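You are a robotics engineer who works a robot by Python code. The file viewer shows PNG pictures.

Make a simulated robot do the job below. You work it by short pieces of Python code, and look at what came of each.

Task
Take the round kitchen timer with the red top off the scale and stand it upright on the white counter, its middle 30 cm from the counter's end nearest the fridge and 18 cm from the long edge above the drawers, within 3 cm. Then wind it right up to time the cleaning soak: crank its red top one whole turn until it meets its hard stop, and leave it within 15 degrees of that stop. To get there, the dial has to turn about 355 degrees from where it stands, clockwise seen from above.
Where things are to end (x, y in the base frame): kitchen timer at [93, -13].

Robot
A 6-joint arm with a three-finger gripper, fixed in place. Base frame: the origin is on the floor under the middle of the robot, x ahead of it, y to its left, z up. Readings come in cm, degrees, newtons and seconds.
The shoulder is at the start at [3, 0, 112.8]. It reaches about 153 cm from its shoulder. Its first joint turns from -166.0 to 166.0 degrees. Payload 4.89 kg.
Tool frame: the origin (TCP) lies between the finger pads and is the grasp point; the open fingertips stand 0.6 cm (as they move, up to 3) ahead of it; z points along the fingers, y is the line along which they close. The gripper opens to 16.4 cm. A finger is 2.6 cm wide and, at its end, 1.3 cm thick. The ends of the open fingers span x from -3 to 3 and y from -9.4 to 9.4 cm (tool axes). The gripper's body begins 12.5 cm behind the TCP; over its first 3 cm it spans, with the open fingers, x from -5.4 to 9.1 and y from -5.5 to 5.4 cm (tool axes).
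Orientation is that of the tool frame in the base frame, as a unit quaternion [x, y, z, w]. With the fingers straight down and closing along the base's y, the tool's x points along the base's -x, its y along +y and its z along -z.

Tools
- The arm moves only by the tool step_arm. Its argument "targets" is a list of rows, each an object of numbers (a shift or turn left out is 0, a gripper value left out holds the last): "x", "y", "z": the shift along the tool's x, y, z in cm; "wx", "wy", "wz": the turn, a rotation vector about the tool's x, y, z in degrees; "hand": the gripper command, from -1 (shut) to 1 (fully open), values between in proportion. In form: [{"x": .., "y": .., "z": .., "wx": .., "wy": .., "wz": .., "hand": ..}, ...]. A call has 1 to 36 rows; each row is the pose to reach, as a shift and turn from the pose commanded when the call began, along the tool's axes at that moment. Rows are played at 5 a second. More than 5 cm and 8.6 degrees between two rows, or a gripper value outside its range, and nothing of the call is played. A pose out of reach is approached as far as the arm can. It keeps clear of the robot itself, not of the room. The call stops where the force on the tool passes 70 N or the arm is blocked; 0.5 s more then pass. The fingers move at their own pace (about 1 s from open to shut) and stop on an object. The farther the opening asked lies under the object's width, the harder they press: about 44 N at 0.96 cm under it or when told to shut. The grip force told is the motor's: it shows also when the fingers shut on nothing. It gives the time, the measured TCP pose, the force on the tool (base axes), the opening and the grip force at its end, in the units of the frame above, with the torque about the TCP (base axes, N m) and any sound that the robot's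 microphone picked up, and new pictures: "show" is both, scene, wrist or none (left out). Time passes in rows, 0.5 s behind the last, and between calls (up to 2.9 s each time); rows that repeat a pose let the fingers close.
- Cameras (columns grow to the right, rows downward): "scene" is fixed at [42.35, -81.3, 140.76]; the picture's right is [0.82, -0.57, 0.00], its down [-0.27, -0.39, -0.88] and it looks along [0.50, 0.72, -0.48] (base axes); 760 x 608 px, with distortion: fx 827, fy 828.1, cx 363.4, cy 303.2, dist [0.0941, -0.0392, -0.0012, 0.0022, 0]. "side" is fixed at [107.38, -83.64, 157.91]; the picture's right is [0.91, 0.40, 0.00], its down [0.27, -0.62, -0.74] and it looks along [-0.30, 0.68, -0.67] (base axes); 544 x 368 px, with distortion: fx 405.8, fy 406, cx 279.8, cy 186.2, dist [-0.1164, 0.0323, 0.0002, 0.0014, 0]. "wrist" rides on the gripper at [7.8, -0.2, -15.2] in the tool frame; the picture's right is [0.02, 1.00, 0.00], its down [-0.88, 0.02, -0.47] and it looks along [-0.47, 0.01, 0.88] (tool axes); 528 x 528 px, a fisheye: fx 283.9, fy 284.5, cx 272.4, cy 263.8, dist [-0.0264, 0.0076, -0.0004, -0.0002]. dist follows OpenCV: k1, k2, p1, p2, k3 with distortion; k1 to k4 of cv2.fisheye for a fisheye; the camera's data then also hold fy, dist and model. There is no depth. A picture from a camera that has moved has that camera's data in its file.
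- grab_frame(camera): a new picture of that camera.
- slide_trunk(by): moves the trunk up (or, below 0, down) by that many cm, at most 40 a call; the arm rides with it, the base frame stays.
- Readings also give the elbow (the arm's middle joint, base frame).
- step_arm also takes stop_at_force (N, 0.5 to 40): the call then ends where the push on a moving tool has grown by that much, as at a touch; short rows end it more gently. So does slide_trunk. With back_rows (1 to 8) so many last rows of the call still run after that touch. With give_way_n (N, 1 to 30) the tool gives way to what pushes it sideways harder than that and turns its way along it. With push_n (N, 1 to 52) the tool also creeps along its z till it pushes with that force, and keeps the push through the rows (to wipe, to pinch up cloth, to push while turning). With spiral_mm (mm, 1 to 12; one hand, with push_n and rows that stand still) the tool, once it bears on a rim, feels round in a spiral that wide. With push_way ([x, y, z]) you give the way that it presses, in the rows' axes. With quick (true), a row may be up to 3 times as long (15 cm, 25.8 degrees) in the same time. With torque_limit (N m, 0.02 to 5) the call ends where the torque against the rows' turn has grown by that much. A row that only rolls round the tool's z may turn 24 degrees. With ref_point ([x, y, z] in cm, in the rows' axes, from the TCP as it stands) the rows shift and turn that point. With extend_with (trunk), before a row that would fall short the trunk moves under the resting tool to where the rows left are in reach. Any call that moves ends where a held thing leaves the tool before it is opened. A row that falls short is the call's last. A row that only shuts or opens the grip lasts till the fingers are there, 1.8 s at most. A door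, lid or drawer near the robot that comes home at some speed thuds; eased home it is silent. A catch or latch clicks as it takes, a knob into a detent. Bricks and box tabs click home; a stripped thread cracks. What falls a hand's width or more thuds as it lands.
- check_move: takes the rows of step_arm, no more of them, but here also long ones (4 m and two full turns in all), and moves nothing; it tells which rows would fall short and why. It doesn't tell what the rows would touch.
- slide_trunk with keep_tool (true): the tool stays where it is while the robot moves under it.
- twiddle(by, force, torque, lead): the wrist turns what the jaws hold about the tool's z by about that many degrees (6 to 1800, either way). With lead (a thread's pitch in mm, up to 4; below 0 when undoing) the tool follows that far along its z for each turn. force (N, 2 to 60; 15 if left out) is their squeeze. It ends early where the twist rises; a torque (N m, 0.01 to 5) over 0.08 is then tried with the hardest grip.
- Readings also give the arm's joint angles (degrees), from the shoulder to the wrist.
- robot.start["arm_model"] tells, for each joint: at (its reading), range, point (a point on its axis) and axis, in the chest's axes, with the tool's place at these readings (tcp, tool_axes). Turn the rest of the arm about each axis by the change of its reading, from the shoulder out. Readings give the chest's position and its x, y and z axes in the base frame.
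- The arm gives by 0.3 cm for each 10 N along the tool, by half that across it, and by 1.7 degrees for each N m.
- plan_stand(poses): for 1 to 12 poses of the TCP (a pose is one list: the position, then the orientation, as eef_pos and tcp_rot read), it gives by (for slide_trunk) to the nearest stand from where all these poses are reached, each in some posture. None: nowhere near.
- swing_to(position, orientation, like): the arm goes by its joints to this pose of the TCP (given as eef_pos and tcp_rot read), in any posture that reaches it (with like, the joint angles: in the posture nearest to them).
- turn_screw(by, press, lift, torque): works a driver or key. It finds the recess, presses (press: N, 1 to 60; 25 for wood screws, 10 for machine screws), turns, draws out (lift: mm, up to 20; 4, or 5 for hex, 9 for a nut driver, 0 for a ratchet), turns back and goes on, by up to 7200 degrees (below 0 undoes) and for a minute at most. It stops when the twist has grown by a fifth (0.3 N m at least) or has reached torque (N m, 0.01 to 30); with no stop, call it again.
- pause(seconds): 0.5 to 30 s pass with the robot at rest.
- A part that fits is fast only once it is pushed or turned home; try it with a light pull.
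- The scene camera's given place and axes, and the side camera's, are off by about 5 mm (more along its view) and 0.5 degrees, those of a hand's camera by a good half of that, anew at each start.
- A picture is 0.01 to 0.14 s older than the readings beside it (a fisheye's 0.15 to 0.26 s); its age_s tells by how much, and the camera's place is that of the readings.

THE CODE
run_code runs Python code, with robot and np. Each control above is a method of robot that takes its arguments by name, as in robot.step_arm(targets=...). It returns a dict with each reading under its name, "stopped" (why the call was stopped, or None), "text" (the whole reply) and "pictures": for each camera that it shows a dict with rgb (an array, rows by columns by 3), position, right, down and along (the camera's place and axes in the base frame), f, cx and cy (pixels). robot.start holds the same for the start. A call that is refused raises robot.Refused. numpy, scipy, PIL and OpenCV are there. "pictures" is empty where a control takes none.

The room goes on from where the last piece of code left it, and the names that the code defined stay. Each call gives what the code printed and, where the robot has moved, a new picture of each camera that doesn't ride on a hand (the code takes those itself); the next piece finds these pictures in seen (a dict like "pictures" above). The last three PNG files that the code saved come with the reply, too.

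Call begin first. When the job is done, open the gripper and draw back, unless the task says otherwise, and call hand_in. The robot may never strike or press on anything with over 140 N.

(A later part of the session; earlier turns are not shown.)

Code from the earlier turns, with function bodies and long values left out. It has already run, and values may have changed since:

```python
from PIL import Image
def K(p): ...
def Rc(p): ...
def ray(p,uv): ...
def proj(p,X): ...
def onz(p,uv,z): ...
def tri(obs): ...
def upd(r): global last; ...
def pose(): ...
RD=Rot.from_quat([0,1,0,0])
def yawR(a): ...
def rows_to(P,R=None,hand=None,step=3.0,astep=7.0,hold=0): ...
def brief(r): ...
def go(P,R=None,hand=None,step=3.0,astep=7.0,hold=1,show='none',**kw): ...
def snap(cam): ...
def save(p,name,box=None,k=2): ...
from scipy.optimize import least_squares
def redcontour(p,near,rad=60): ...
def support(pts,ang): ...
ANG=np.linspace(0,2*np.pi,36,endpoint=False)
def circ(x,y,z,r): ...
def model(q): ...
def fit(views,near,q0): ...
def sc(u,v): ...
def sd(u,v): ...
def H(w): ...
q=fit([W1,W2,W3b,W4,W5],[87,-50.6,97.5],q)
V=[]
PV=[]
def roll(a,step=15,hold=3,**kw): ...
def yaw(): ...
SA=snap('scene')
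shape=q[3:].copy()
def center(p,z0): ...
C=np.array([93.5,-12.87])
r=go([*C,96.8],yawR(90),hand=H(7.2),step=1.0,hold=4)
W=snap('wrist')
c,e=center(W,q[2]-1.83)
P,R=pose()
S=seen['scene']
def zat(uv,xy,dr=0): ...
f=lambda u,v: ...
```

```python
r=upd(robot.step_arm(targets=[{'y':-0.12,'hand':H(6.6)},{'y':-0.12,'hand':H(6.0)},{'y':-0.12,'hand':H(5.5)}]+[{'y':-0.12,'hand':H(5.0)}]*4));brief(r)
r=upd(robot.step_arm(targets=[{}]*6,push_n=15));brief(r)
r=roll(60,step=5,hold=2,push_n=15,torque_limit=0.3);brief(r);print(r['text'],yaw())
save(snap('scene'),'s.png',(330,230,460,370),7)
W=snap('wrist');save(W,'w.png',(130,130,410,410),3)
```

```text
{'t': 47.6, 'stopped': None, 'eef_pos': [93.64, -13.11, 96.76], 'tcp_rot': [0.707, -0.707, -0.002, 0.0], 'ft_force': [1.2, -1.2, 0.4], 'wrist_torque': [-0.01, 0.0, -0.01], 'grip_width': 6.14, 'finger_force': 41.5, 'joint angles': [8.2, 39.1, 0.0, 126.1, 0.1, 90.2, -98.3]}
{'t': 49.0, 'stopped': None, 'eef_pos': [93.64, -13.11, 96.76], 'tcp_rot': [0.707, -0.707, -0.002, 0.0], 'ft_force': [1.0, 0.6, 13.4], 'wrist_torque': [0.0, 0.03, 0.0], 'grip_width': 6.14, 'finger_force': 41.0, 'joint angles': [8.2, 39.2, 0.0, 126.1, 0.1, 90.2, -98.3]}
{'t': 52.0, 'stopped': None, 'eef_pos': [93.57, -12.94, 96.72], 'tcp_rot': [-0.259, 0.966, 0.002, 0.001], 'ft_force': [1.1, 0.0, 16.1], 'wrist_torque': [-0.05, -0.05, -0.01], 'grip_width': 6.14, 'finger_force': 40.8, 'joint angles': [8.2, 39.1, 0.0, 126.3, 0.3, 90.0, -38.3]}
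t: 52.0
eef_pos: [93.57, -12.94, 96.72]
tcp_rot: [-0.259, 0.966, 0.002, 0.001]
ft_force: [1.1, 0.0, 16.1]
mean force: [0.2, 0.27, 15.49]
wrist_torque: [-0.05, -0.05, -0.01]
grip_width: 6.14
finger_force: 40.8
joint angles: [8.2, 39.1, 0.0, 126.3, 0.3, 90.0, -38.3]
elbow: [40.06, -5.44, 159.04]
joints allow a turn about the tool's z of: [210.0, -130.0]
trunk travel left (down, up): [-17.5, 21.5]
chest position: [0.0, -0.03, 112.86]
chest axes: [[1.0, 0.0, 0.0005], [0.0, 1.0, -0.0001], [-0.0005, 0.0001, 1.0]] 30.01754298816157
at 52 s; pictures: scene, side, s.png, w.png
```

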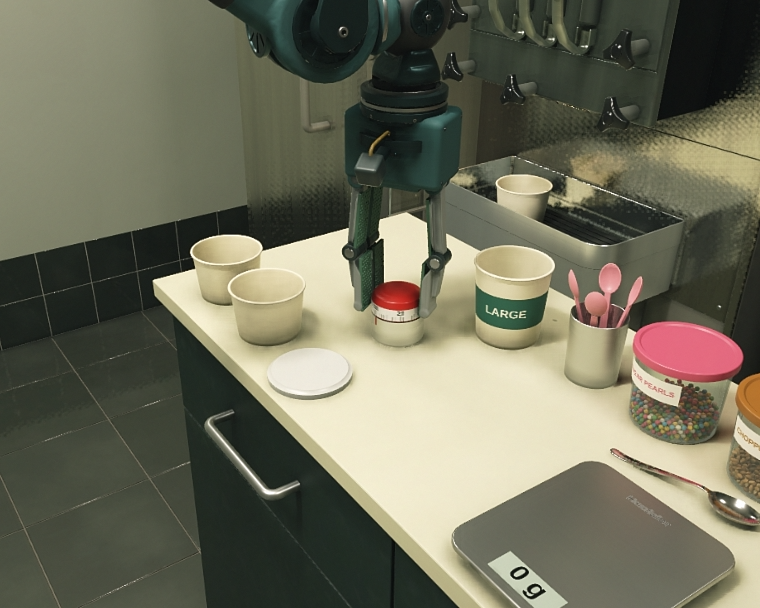

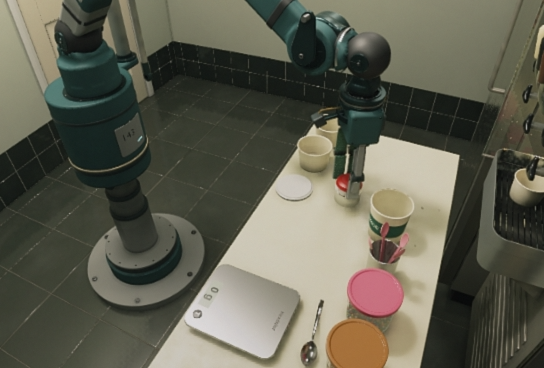

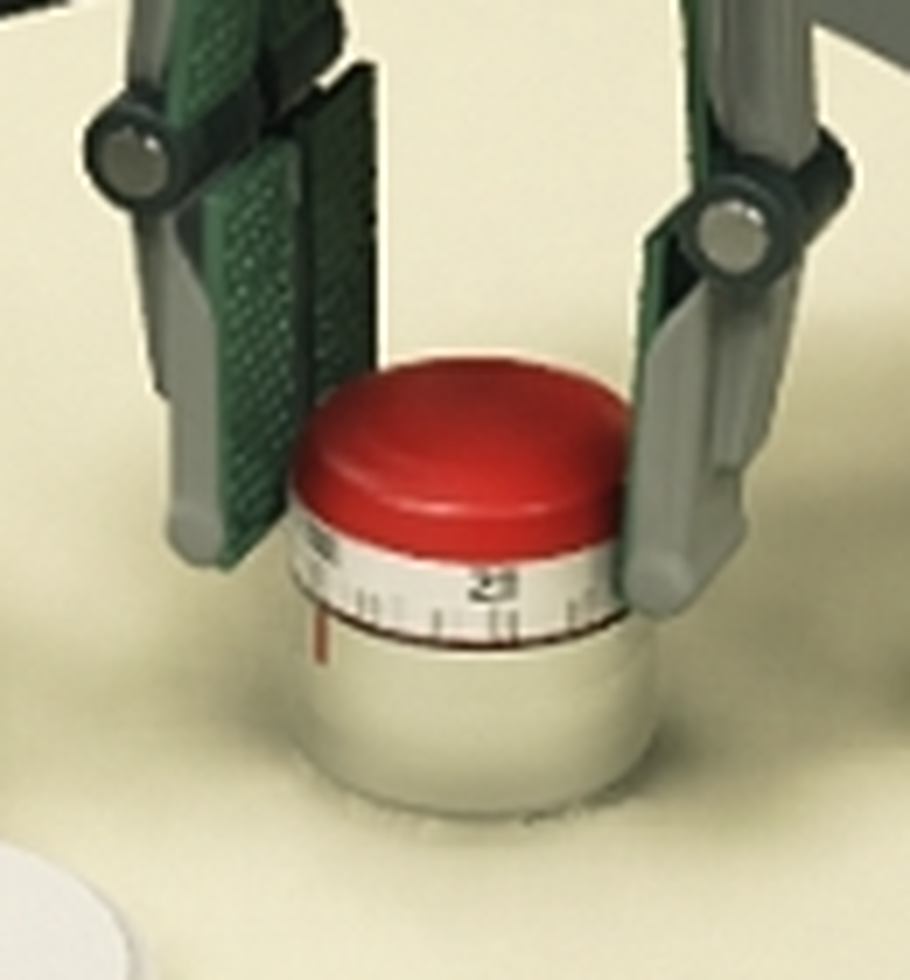

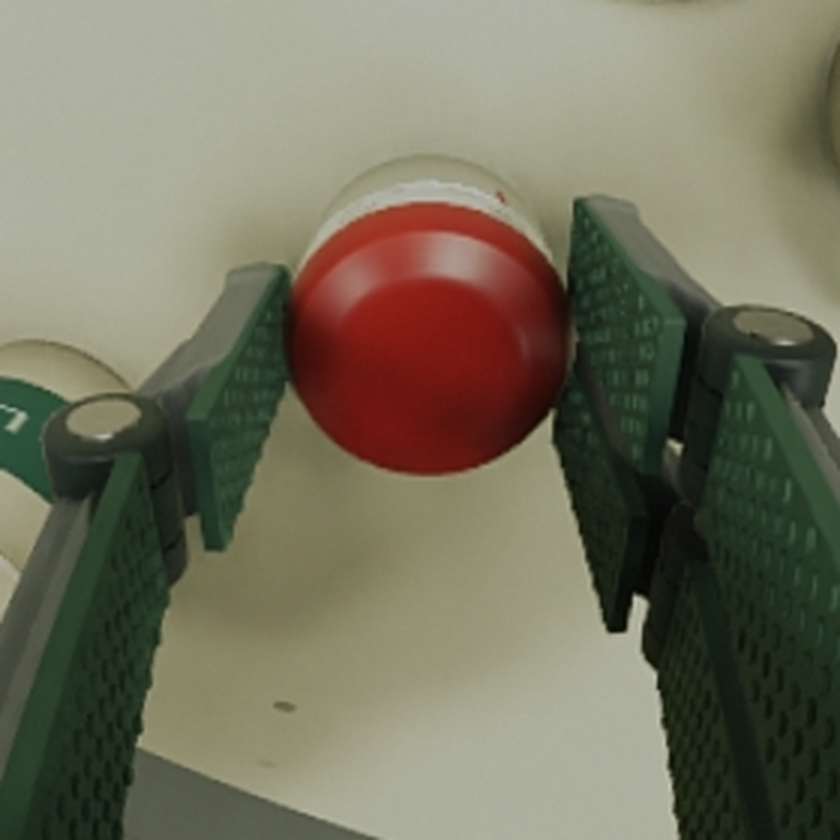

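```python
r=roll(60,step=5,hold=2,push_n=15,torque_limit=0.3);brief(r);print(yaw())
if r['stopped'] is None:
    r=roll(60,step=5,hold=2,push_n=15,torque_limit=0.3);brief(r);print(r['text'],yaw())
save(snap('scene'),'s.png',(330,230,460,370),7)
```

```text
{'t': 55.1, 'stopped': None, 'eef_pos': [93.56, -12.89, 96.72], 'tcp_rot': [0.258, 0.966, 0.001, 0.001], 'ft_force': [-1.6, 1.4, 16.3], 'wrist_torque': [-0.01, 0.04, 0.0], 'grip_width': 6.14, 'finger_force': 41.3, 'joint angles': [8.2, 39.0, 0.0, 126.3, 0.2, 89.9, 21.7]}
-29.907228866041887
{'t': 58.1, 'stopped': None, 'eef_pos': [93.53, -12.98, 96.82], 'tcp_rot': [0.706, 0.708, 0.002, 0.001], 'ft_force': [-1.1, 1.6, 16.2], 'wrist_torque': [0.01, 0.04, 0.01], 'grip_width': 6.14, 'finger_force': 41.7, 'joint angles': [8.1, 39.0, 0.0, 126.3, 0.1, 89.9, 81.7]}
t: 58.1
eef_pos: [93.53, -12.98, 96.82]
tcp_rot: [0.706, 0.708, 0.002, 0.001]
ft_force: [-1.1, 1.6, 16.2]
mean force: [-1.61, 1.65, 15.55]
wrist_torque: [0.01, 0.04, 0.01]
grip_width: 6.14
finger_force: 41.7
joint angles: [8.1, 39.0, 0.0, 126.3, 0.1, 89.9, 81.7]
elbow: [40.06, -5.27, 158.79]
joints allow a turn about the tool's z of: [90.0, -250.0]
trunk travel left (down, up): [-17.5, 21.5]
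chest position: [-0.11, -0.05, 112.78]
chest axes: [[1.0, 0.0, 0.0006], [0.0, 1.0, -0.0001], [-0.0006, 0.0001, 1.0]] -89.83774740601052
at 58 s; pictures: scene, side, s.png
```

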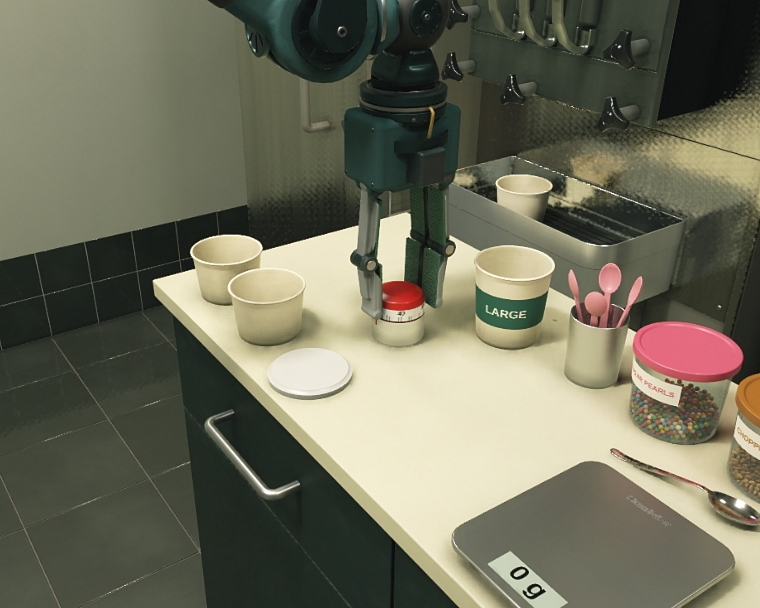

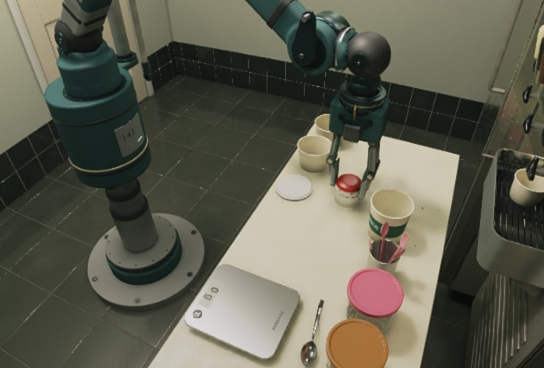

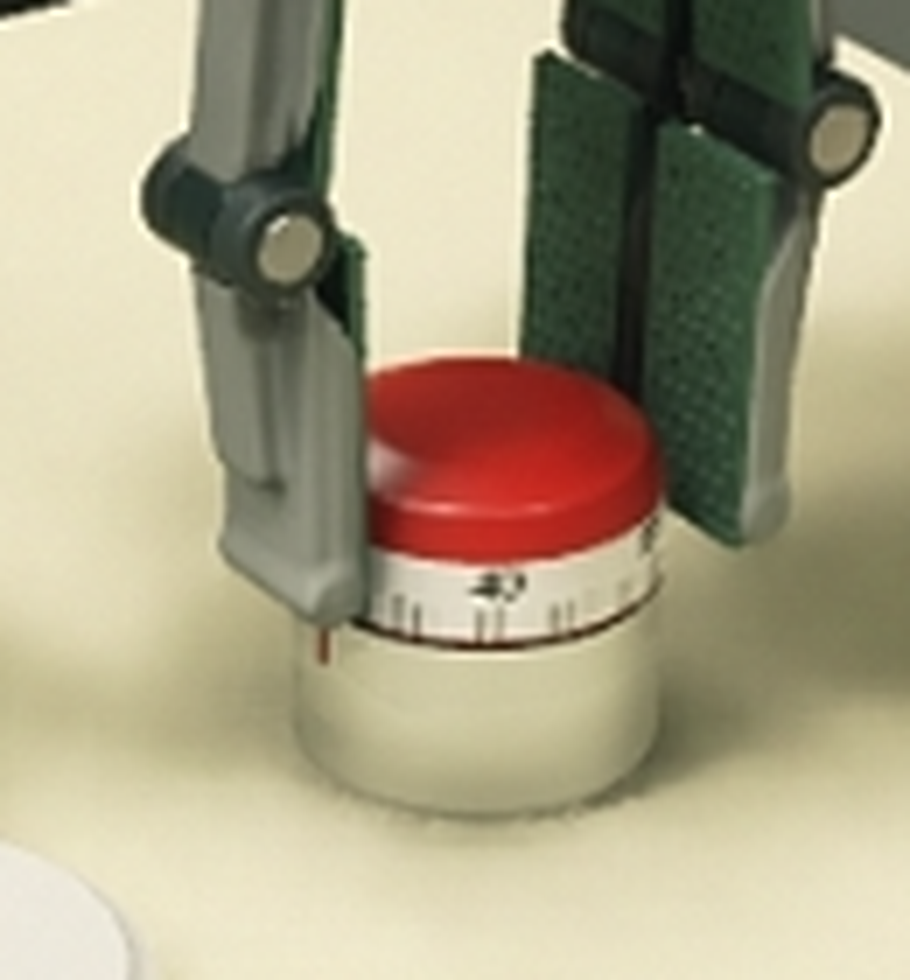

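```python
r=upd(robot.step_arm(targets=[{'z':-0.2},{'z':-0.42},{'z':-0.42},{'z':-0.42}]));brief(r)
r=upd(robot.step_arm(targets=[{'hand':H(6.2)},{'hand':H(7.2)},{'hand':H(8.4)},{'hand':H(8.4)},{'hand':H(8.4)}]));brief(r)
r=roll(-90,step=15,hold=1);brief(r)
save(snap('scene'),'a.png',(330,230,460,370),7)
r=roll(-90,step=15,hold=3);brief(r);print(yaw())
W=snap('wrist');save(W,'w.png',(130,130,410,410),3)
c,e=center(W,q[2]-1.83);P,R=pose();print(c,R.inv().apply(np.r_[c,95.4]-P))
save(snap('scene'),'s.png',(330,230,460,370),7)
```

```text
{'t': 59.0, 'stopped': None, 'eef_pos': [93.52, -13.11, 96.67], 'tcp_rot': [0.706, 0.708, 0.002, 0.001], 'ft_force': [0.5, 0.8, 2.9], 'wrist_torque': [0.03, -0.01, 0.02], 'grip_width': 6.14, 'finger_force': 40.9, 'joint angles': [8.2, 39.0, 0.0, 126.3, 0.1, 89.8, 81.6]}
{'t': 60.8, 'stopped': None, 'eef_pos': [93.63, -13.02, 96.75], 'tcp_rot': [0.706, 0.709, 0.001, -0.001], 'ft_force': [0.6, 0.5, -1.5], 'wrist_torque': [0.0, 0.02, -0.01], 'grip_width': 8.44, 'finger_force': 0.2, 'joint angles': [8.3, 39.2, 0.0, 126.2, 0.3, 90.1, 81.5]}
{'t': 62.4, 'stopped': None, 'eef_pos': [93.64, -12.9, 96.78], 'tcp_rot': [-0.001, 1.0, 0.002, -0.003], 'ft_force': [-0.1, 0.5, 0.9], 'wrist_torque': [0.0, 0.01, 0.01], 'grip_width': 8.44, 'finger_force': 0.0, 'joint angles': [8.2, 39.3, 0.0, 126.2, 0.1, 90.4, -8.3]}
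{'t': 64.3, 'stopped': None, 'eef_pos': [93.64, -12.93, 96.83], 'tcp_rot': [0.708, -0.706, -0.003, -0.001], 'ft_force': [0.4, 0.0, -0.2], 'wrist_torque': [0.02, 0.0, 0.03], 'grip_width': 8.44, 'finger_force': 0.1, 'joint angles': [8.2, 39.2, 0.0, 126.2, 0.2, 90.2, -98.4]}
90.16162377303229
[ 93.76 -13.24] [ 0.32 -0.12  1.43]
at 64 s; pictures: scene, side, a.png, w.png, s.png
```

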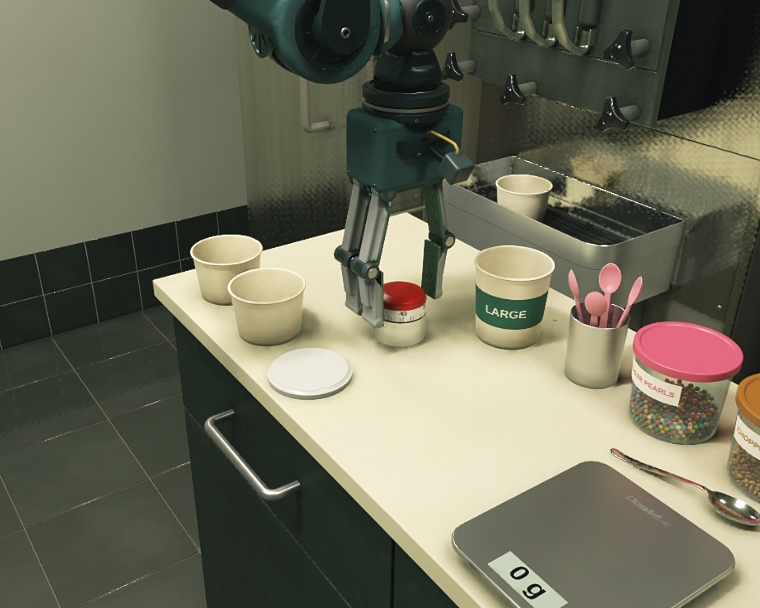

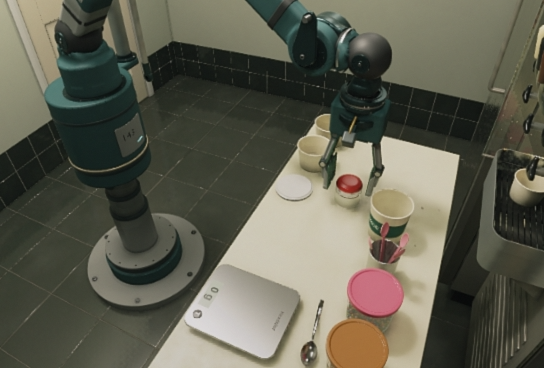

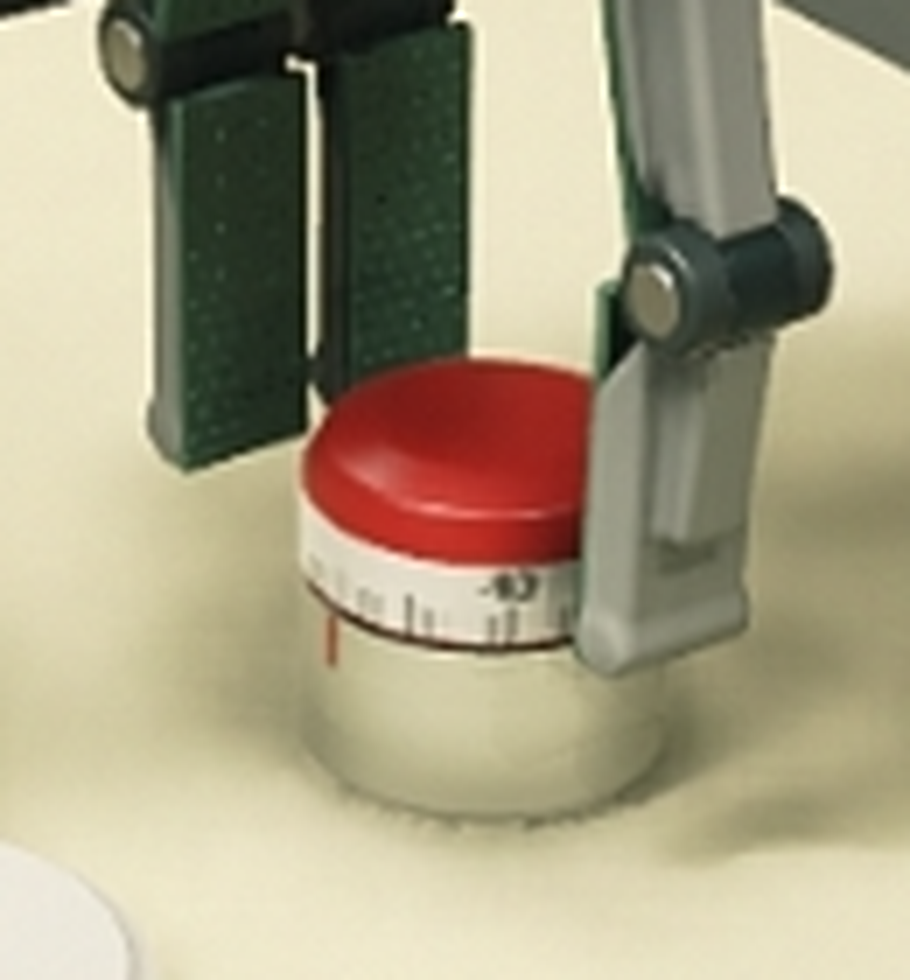

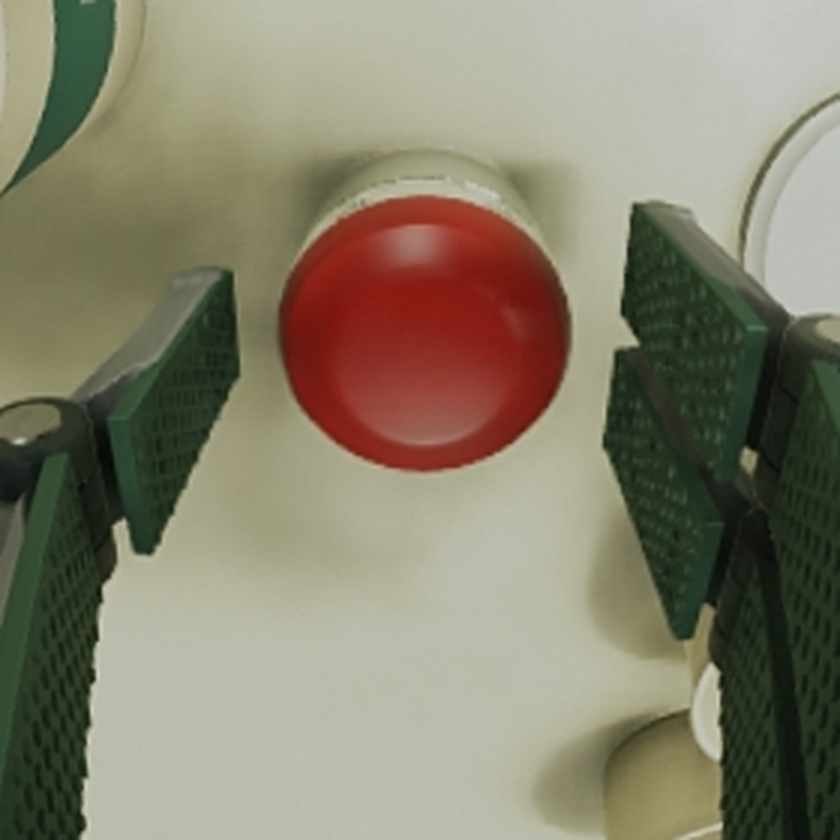

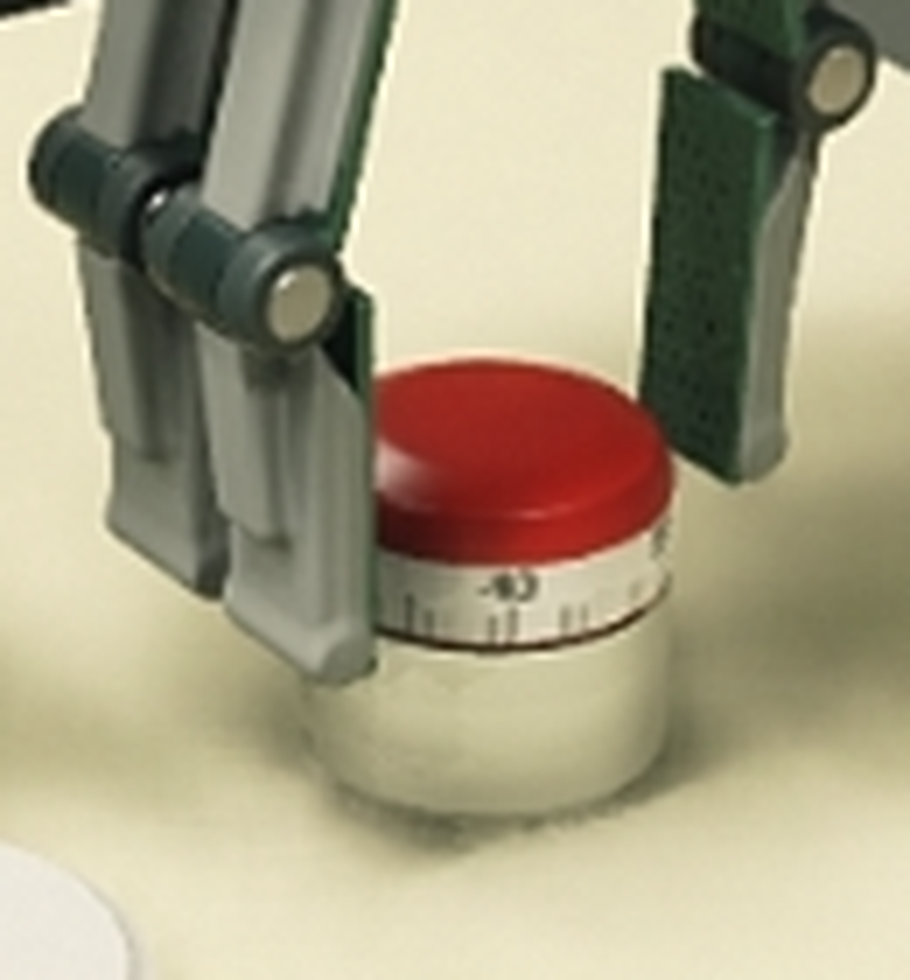

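```python
d={'y':-0.08,'x':0.05,'z':0.08}
r=upd(robot.step_arm(targets=[{**d,'hand':H(w)} for w in (7.4,6.6,6.0,5.5,5,5,5,5)]));brief(r)
r=upd(robot.step_arm(targets=[{}]*6,push_n=15));brief(r)
y0=yaw()
r=roll(80,step=5,hold=1,push_n=15,torque_limit=0.2);brief(r);print(yaw())
if r['stopped'] is None:
    r=roll(75,step=5,hold=2,push_n=15,torque_limit=0.2);brief(r);print(r['text'],yaw())
save(snap('scene'),'s.png',(330,230,460,370),7)
```

```text
{'t': 66.2, 'stopped': None, 'eef_pos': [93.71, -13.07, 96.59], 'tcp_rot': [0.708, -0.706, -0.002, -0.002], 'ft_force': [-0.4, 0.6, 0.6], 'wrist_torque': [-0.06, 0.0, -0.01], 'grip_width': 6.15, 'finger_force': 41.5, 'joint angles': [8.3, 39.3, 0.0, 126.2, 0.2, 90.2, -98.4]}
{'t': 67.7, 'stopped': None, 'eef_pos': [93.71, -13.07, 96.59], 'tcp_rot': [0.708, -0.706, -0.002, -0.002], 'ft_force': [0.8, -0.3, 12.2], 'wrist_torque': [0.01, -0.01, -0.01], 'grip_width': 6.15, 'finger_force': 42.0, 'joint angles': [8.3, 39.4, 0.0, 126.2, 0.2, 90.2, -98.4]}
{'t': 71.3, 'stopped': None, 'eef_pos': [93.68, -13.12, 96.53], 'tcp_rot': [-0.088, 0.996, 0.002, 0.003], 'ft_force': [1.9, -1.5, 15.0], 'wrist_torque': [-0.16, -0.16, 0.06], 'grip_width': 6.15, 'finger_force': 41.7, 'joint angles': [8.3, 39.3, 0.0, 126.3, 0.2, 89.9, -18.3]}
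10.097706112950727
{'t': 74.9, 'stopped': None, 'eef_pos': [93.76, -13.16, 96.55], 'tcp_rot': [0.537, 0.844, 0.0, 0.001], 'ft_force': [-0.9, -2.7, 15.3], 'wrist_torque': [0.01, -0.03, 0.03], 'grip_width': 6.15, 'finger_force': 41.6, 'joint angles': [8.3, 39.3, 0.0, 126.3, 0.0, 90.0, 56.6]}
t: 74.9
eef_pos: [93.76, -13.16, 96.55]
tcp_rot: [0.537, 0.844, 0.0, 0.001]
ft_force: [-0.9, -2.7, 15.3]
mean force: [-1.01, -2.45, 14.89]
wrist_torque: [0.01, -0.03, 0.03]
grip_width: 6.15
finger_force: 41.6
joint angles: [8.3, 39.3, 0.0, 126.3, 0.0, 90.0, 56.6]
elbow: [40.2, -5.29, 158.93]
joints allow a turn about the tool's z of: [110.0, -230.0]
trunk travel left (down, up): [-17.5, 21.5]
chest position: [-0.07, -0.11, 112.83]
chest axes: [[1.0, 0.0, 0.0006], [0.0, 1.0, 0.0], [-0.0006, 0.0, 1.0]] -64.93365076968665
at 75 s; pictures: scene, side, s.png
```

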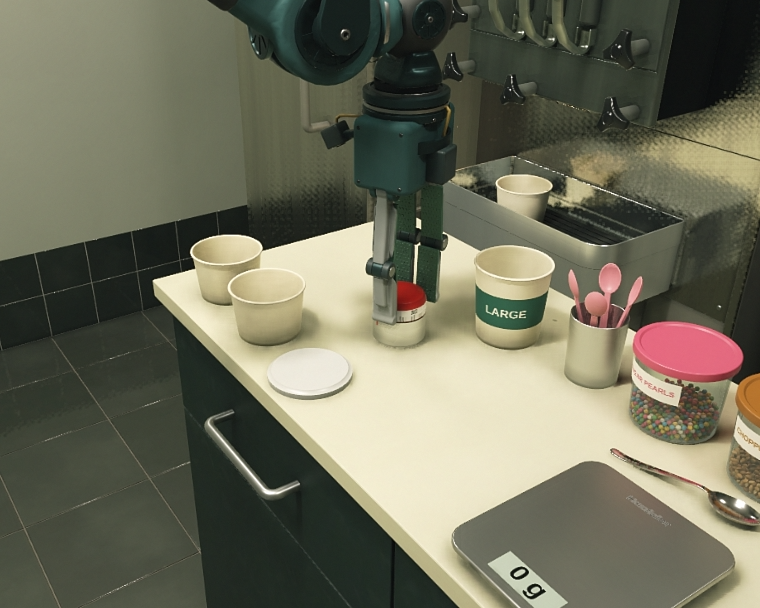

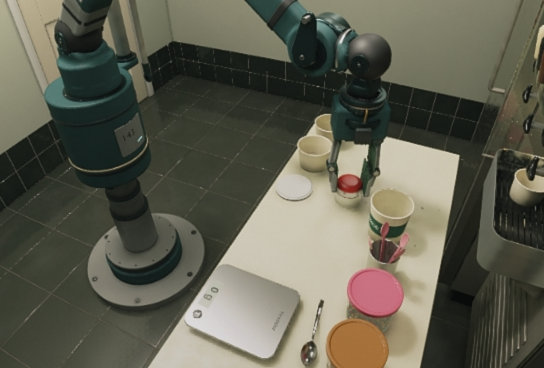

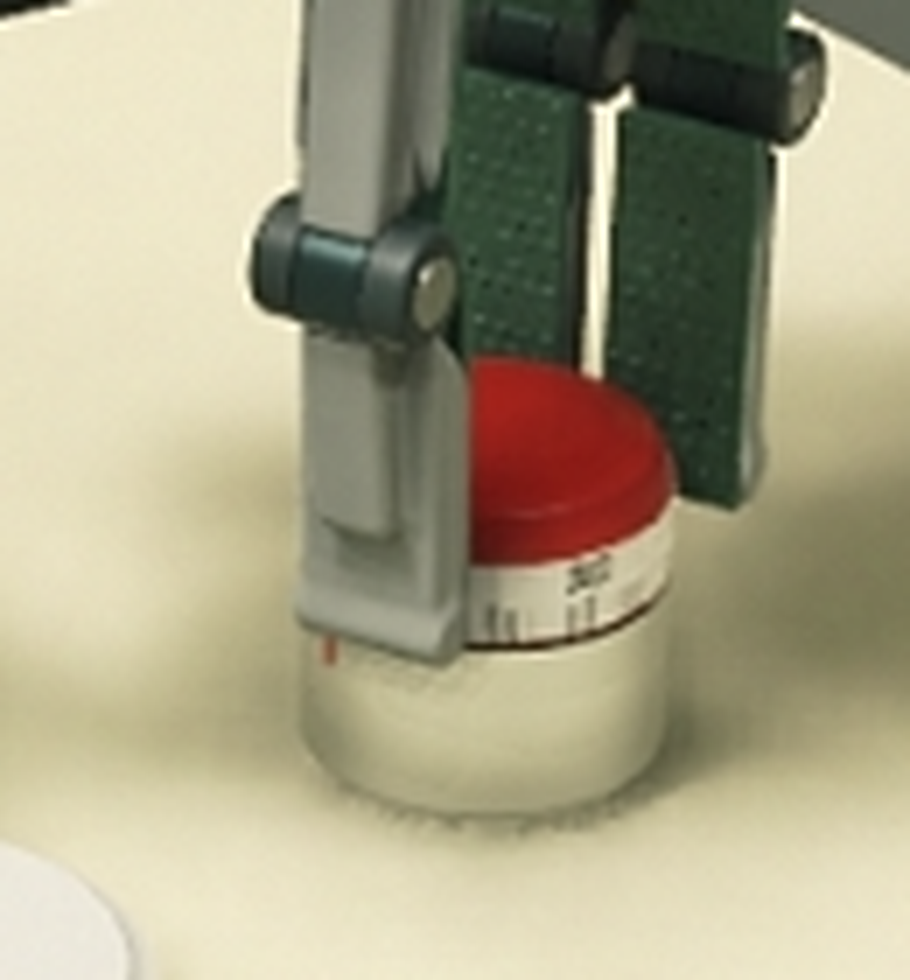

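```python
r=roll(27,step=1,hold=0,push_n=15,torque_limit=0.12);print(r['text'],yaw())
print('total hand turn',180+y0-yaw())
save(snap('scene'),'s.png',(330,230,460,370),7)
```

```text
t: 80.3
eef_pos: [93.55, -13.0, 96.63]
tcp_rot: [0.695, 0.719, 0.001, 0.0]
ft_force: [0.4, 0.4, 3.3]
wrist_torque: [0.02, -0.04, 0.05]
grip_width: 6.12
finger_force: 41.4
joint angles: [8.2, 39.2, 0.0, 126.3, 0.1, 89.9, 79.7]
elbow: [39.86, -5.48, 158.66]
joints allow a turn about the tool's z of: [90.0, -250.0]
trunk travel left (down, up): [-17.5, 21.5]
chest position: [-0.02, -0.11, 112.82]
chest axes: [[1.0, 0.0, 0.0001], [0.0, 1.0, 0.0], [-0.0001, 0.0, 1.0]]
stopped in row 25: the torque grew by the amount asked; the commanded pose is now the measured one -88.05515252174267
total hand turn 358.2172351237538
at 80 s; pictures: scene, side, s.png
```

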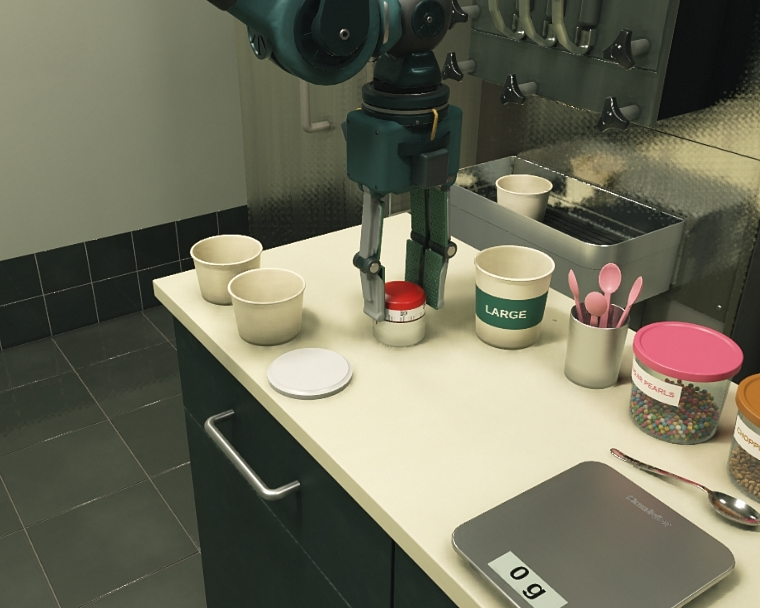

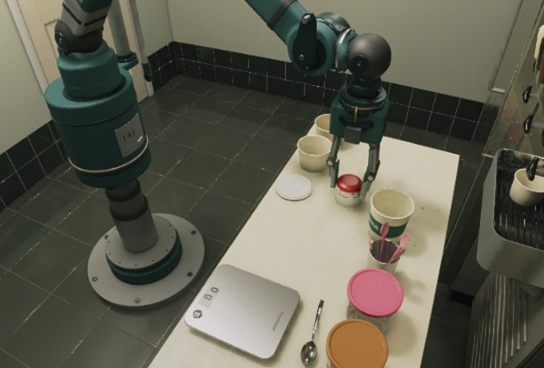

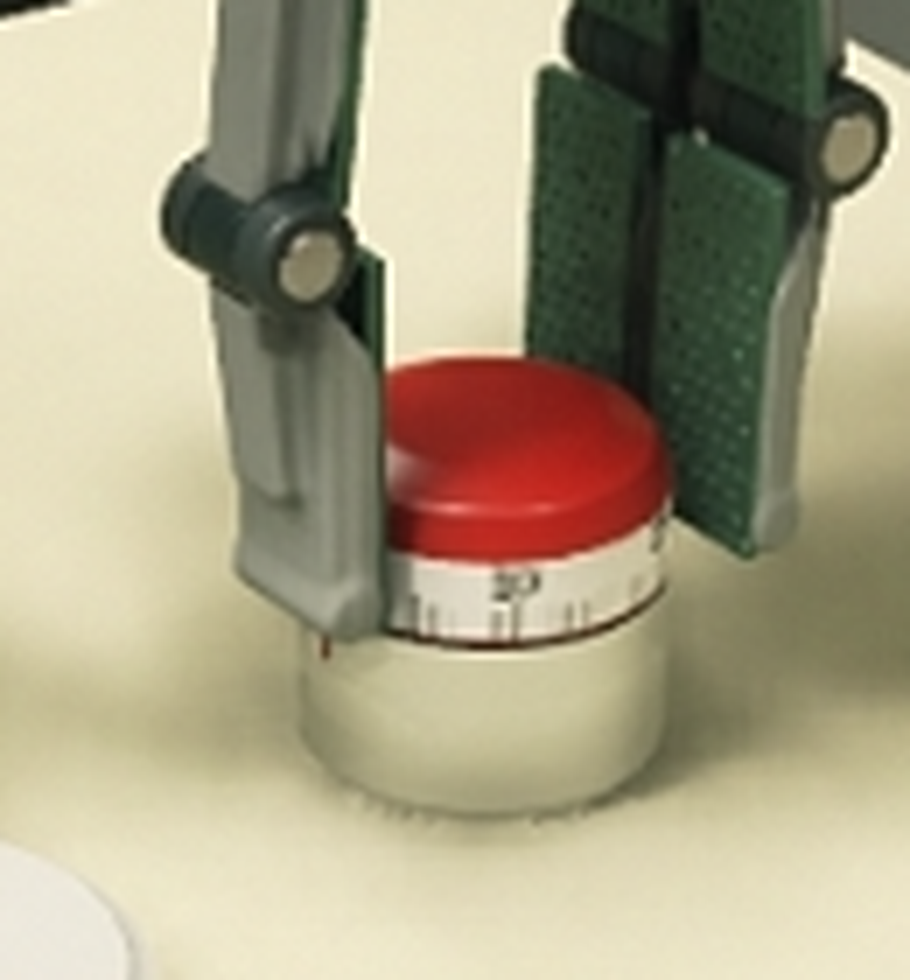

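```python
r=upd(robot.step_arm(targets=[{'hand':H(6.2)},{'hand':H(7.2)},{'hand':H(8.8)},{'hand':H(8.8)},{'hand':H(8.8)}]));brief(r)
P,R=pose()
r=go([P[0],P[1],112],None,step=2.5,hold=1)
r=roll(-88,step=15,hold=1)
r=go([86,-13,116],RD,hand=1,step=3,hold=4)
W=snap('wrist');S=snap('scene')
c,e=center(W,q[2]-1.83);print('centre',c,e)
save(W,'w.png')
a=Image.fromarray(SA['rgb']).crop((355,270,445,360)).resize((720,720),Image.LANCZOS)
b=Image.fromarray(S['rgb']).crop((355,270,445,360)).resize((720,720),Image.LANCZOS)
Image.fromarray(np.hstack([np.array(a),np.array(b)])).save('s.png')
```

```text
{'t': 82.1, 'stopped': None, 'eef_pos': [93.56, -13.01, 96.59], 'tcp_rot': [0.695, 0.719, 0.001, 0.0], 'ft_force': [0.0, 0.3, 0.2], 'wrist_torque': [0.0, 0.01, -0.03], 'grip_width': 8.82, 'finger_force': 0.1, 'joint angles': [8.2, 39.2, 0.0, 126.4, 0.1, 89.9, 79.7]}
{'t': 84.1, 'stopped': None, 'eef_pos': [93.67, -13.11, 111.99], 'tcp_rot': [0.695, 0.719, 0.001, 0.0], 'ft_force': [-0.2, -0.2, 0.5], 'wrist_torque': [0.0, -0.02, -0.01], 'grip_width': 8.82, 'finger_force': 0.0, 'joint angles': [8.2, 31.7, 0.0, 113.1, 0.1, 89.9, 79.7]}
{'t': 87.0, 'stopped': None, 'eef_pos': [85.85, -12.82, 116.17], 'tcp_rot': [-0.001, 1.0, -0.001, -0.001], 'ft_force': [-0.1, -0.2, -0.7], 'wrist_torque': [0.01, -0.03, 0.0], 'grip_width': 16.34, 'finger_force': 0.0, 'joint angles': [8.8, 23.4, 0.0, 113.0, -0.1, 90.1, -9.1]}
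centre [ 93.23 -12.8 ] 0.3589367041016553
at 87 s; pictures: scene, side, w.png, s.png
```

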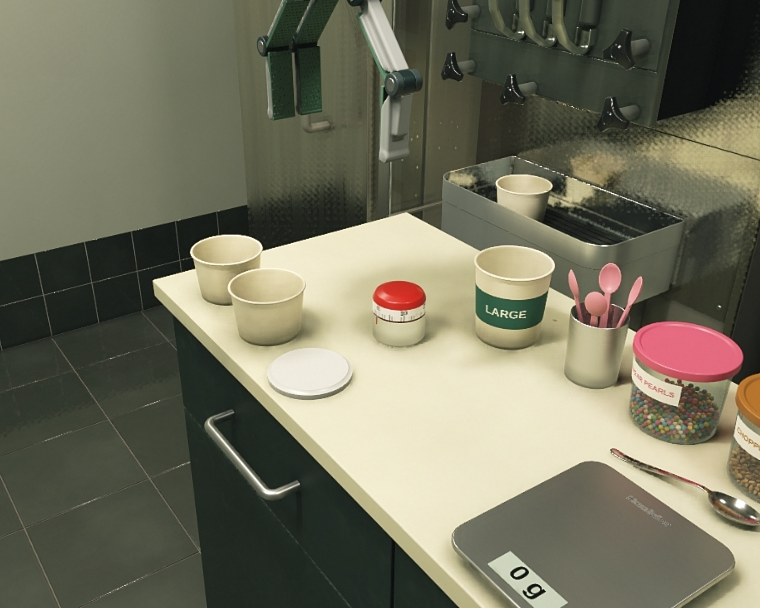

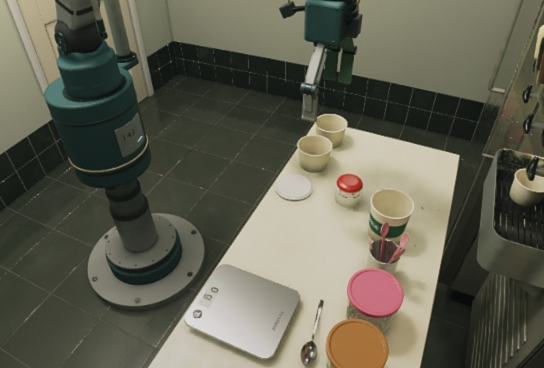

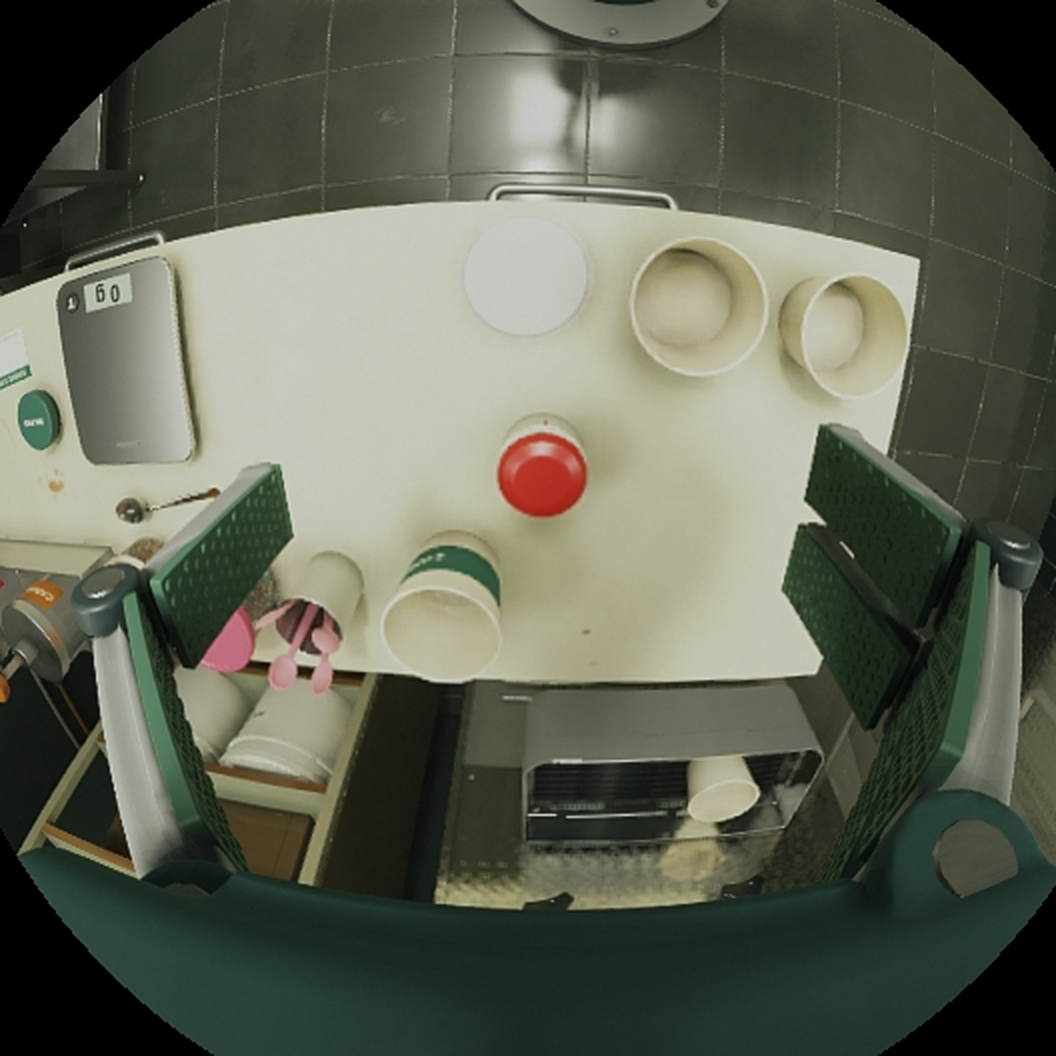

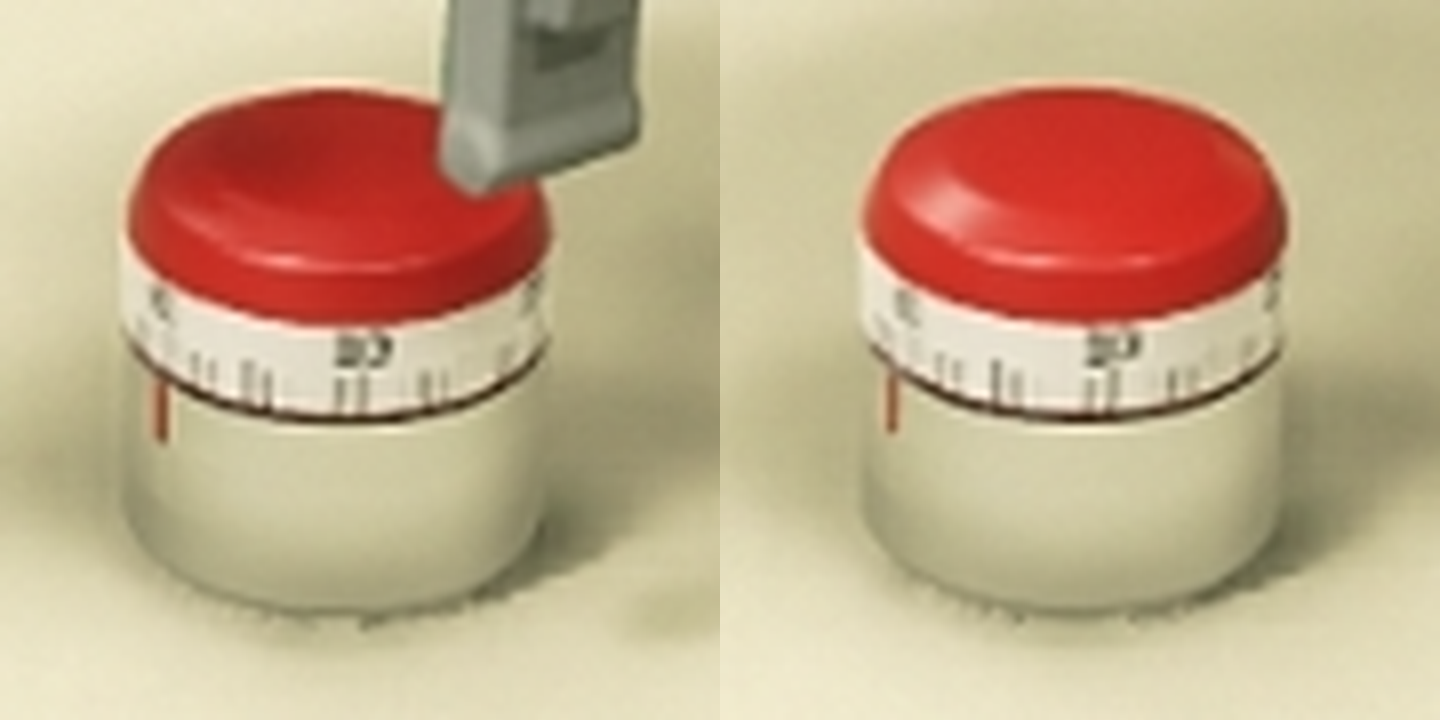

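Request:
hand_in()

```text
Handed in.
```

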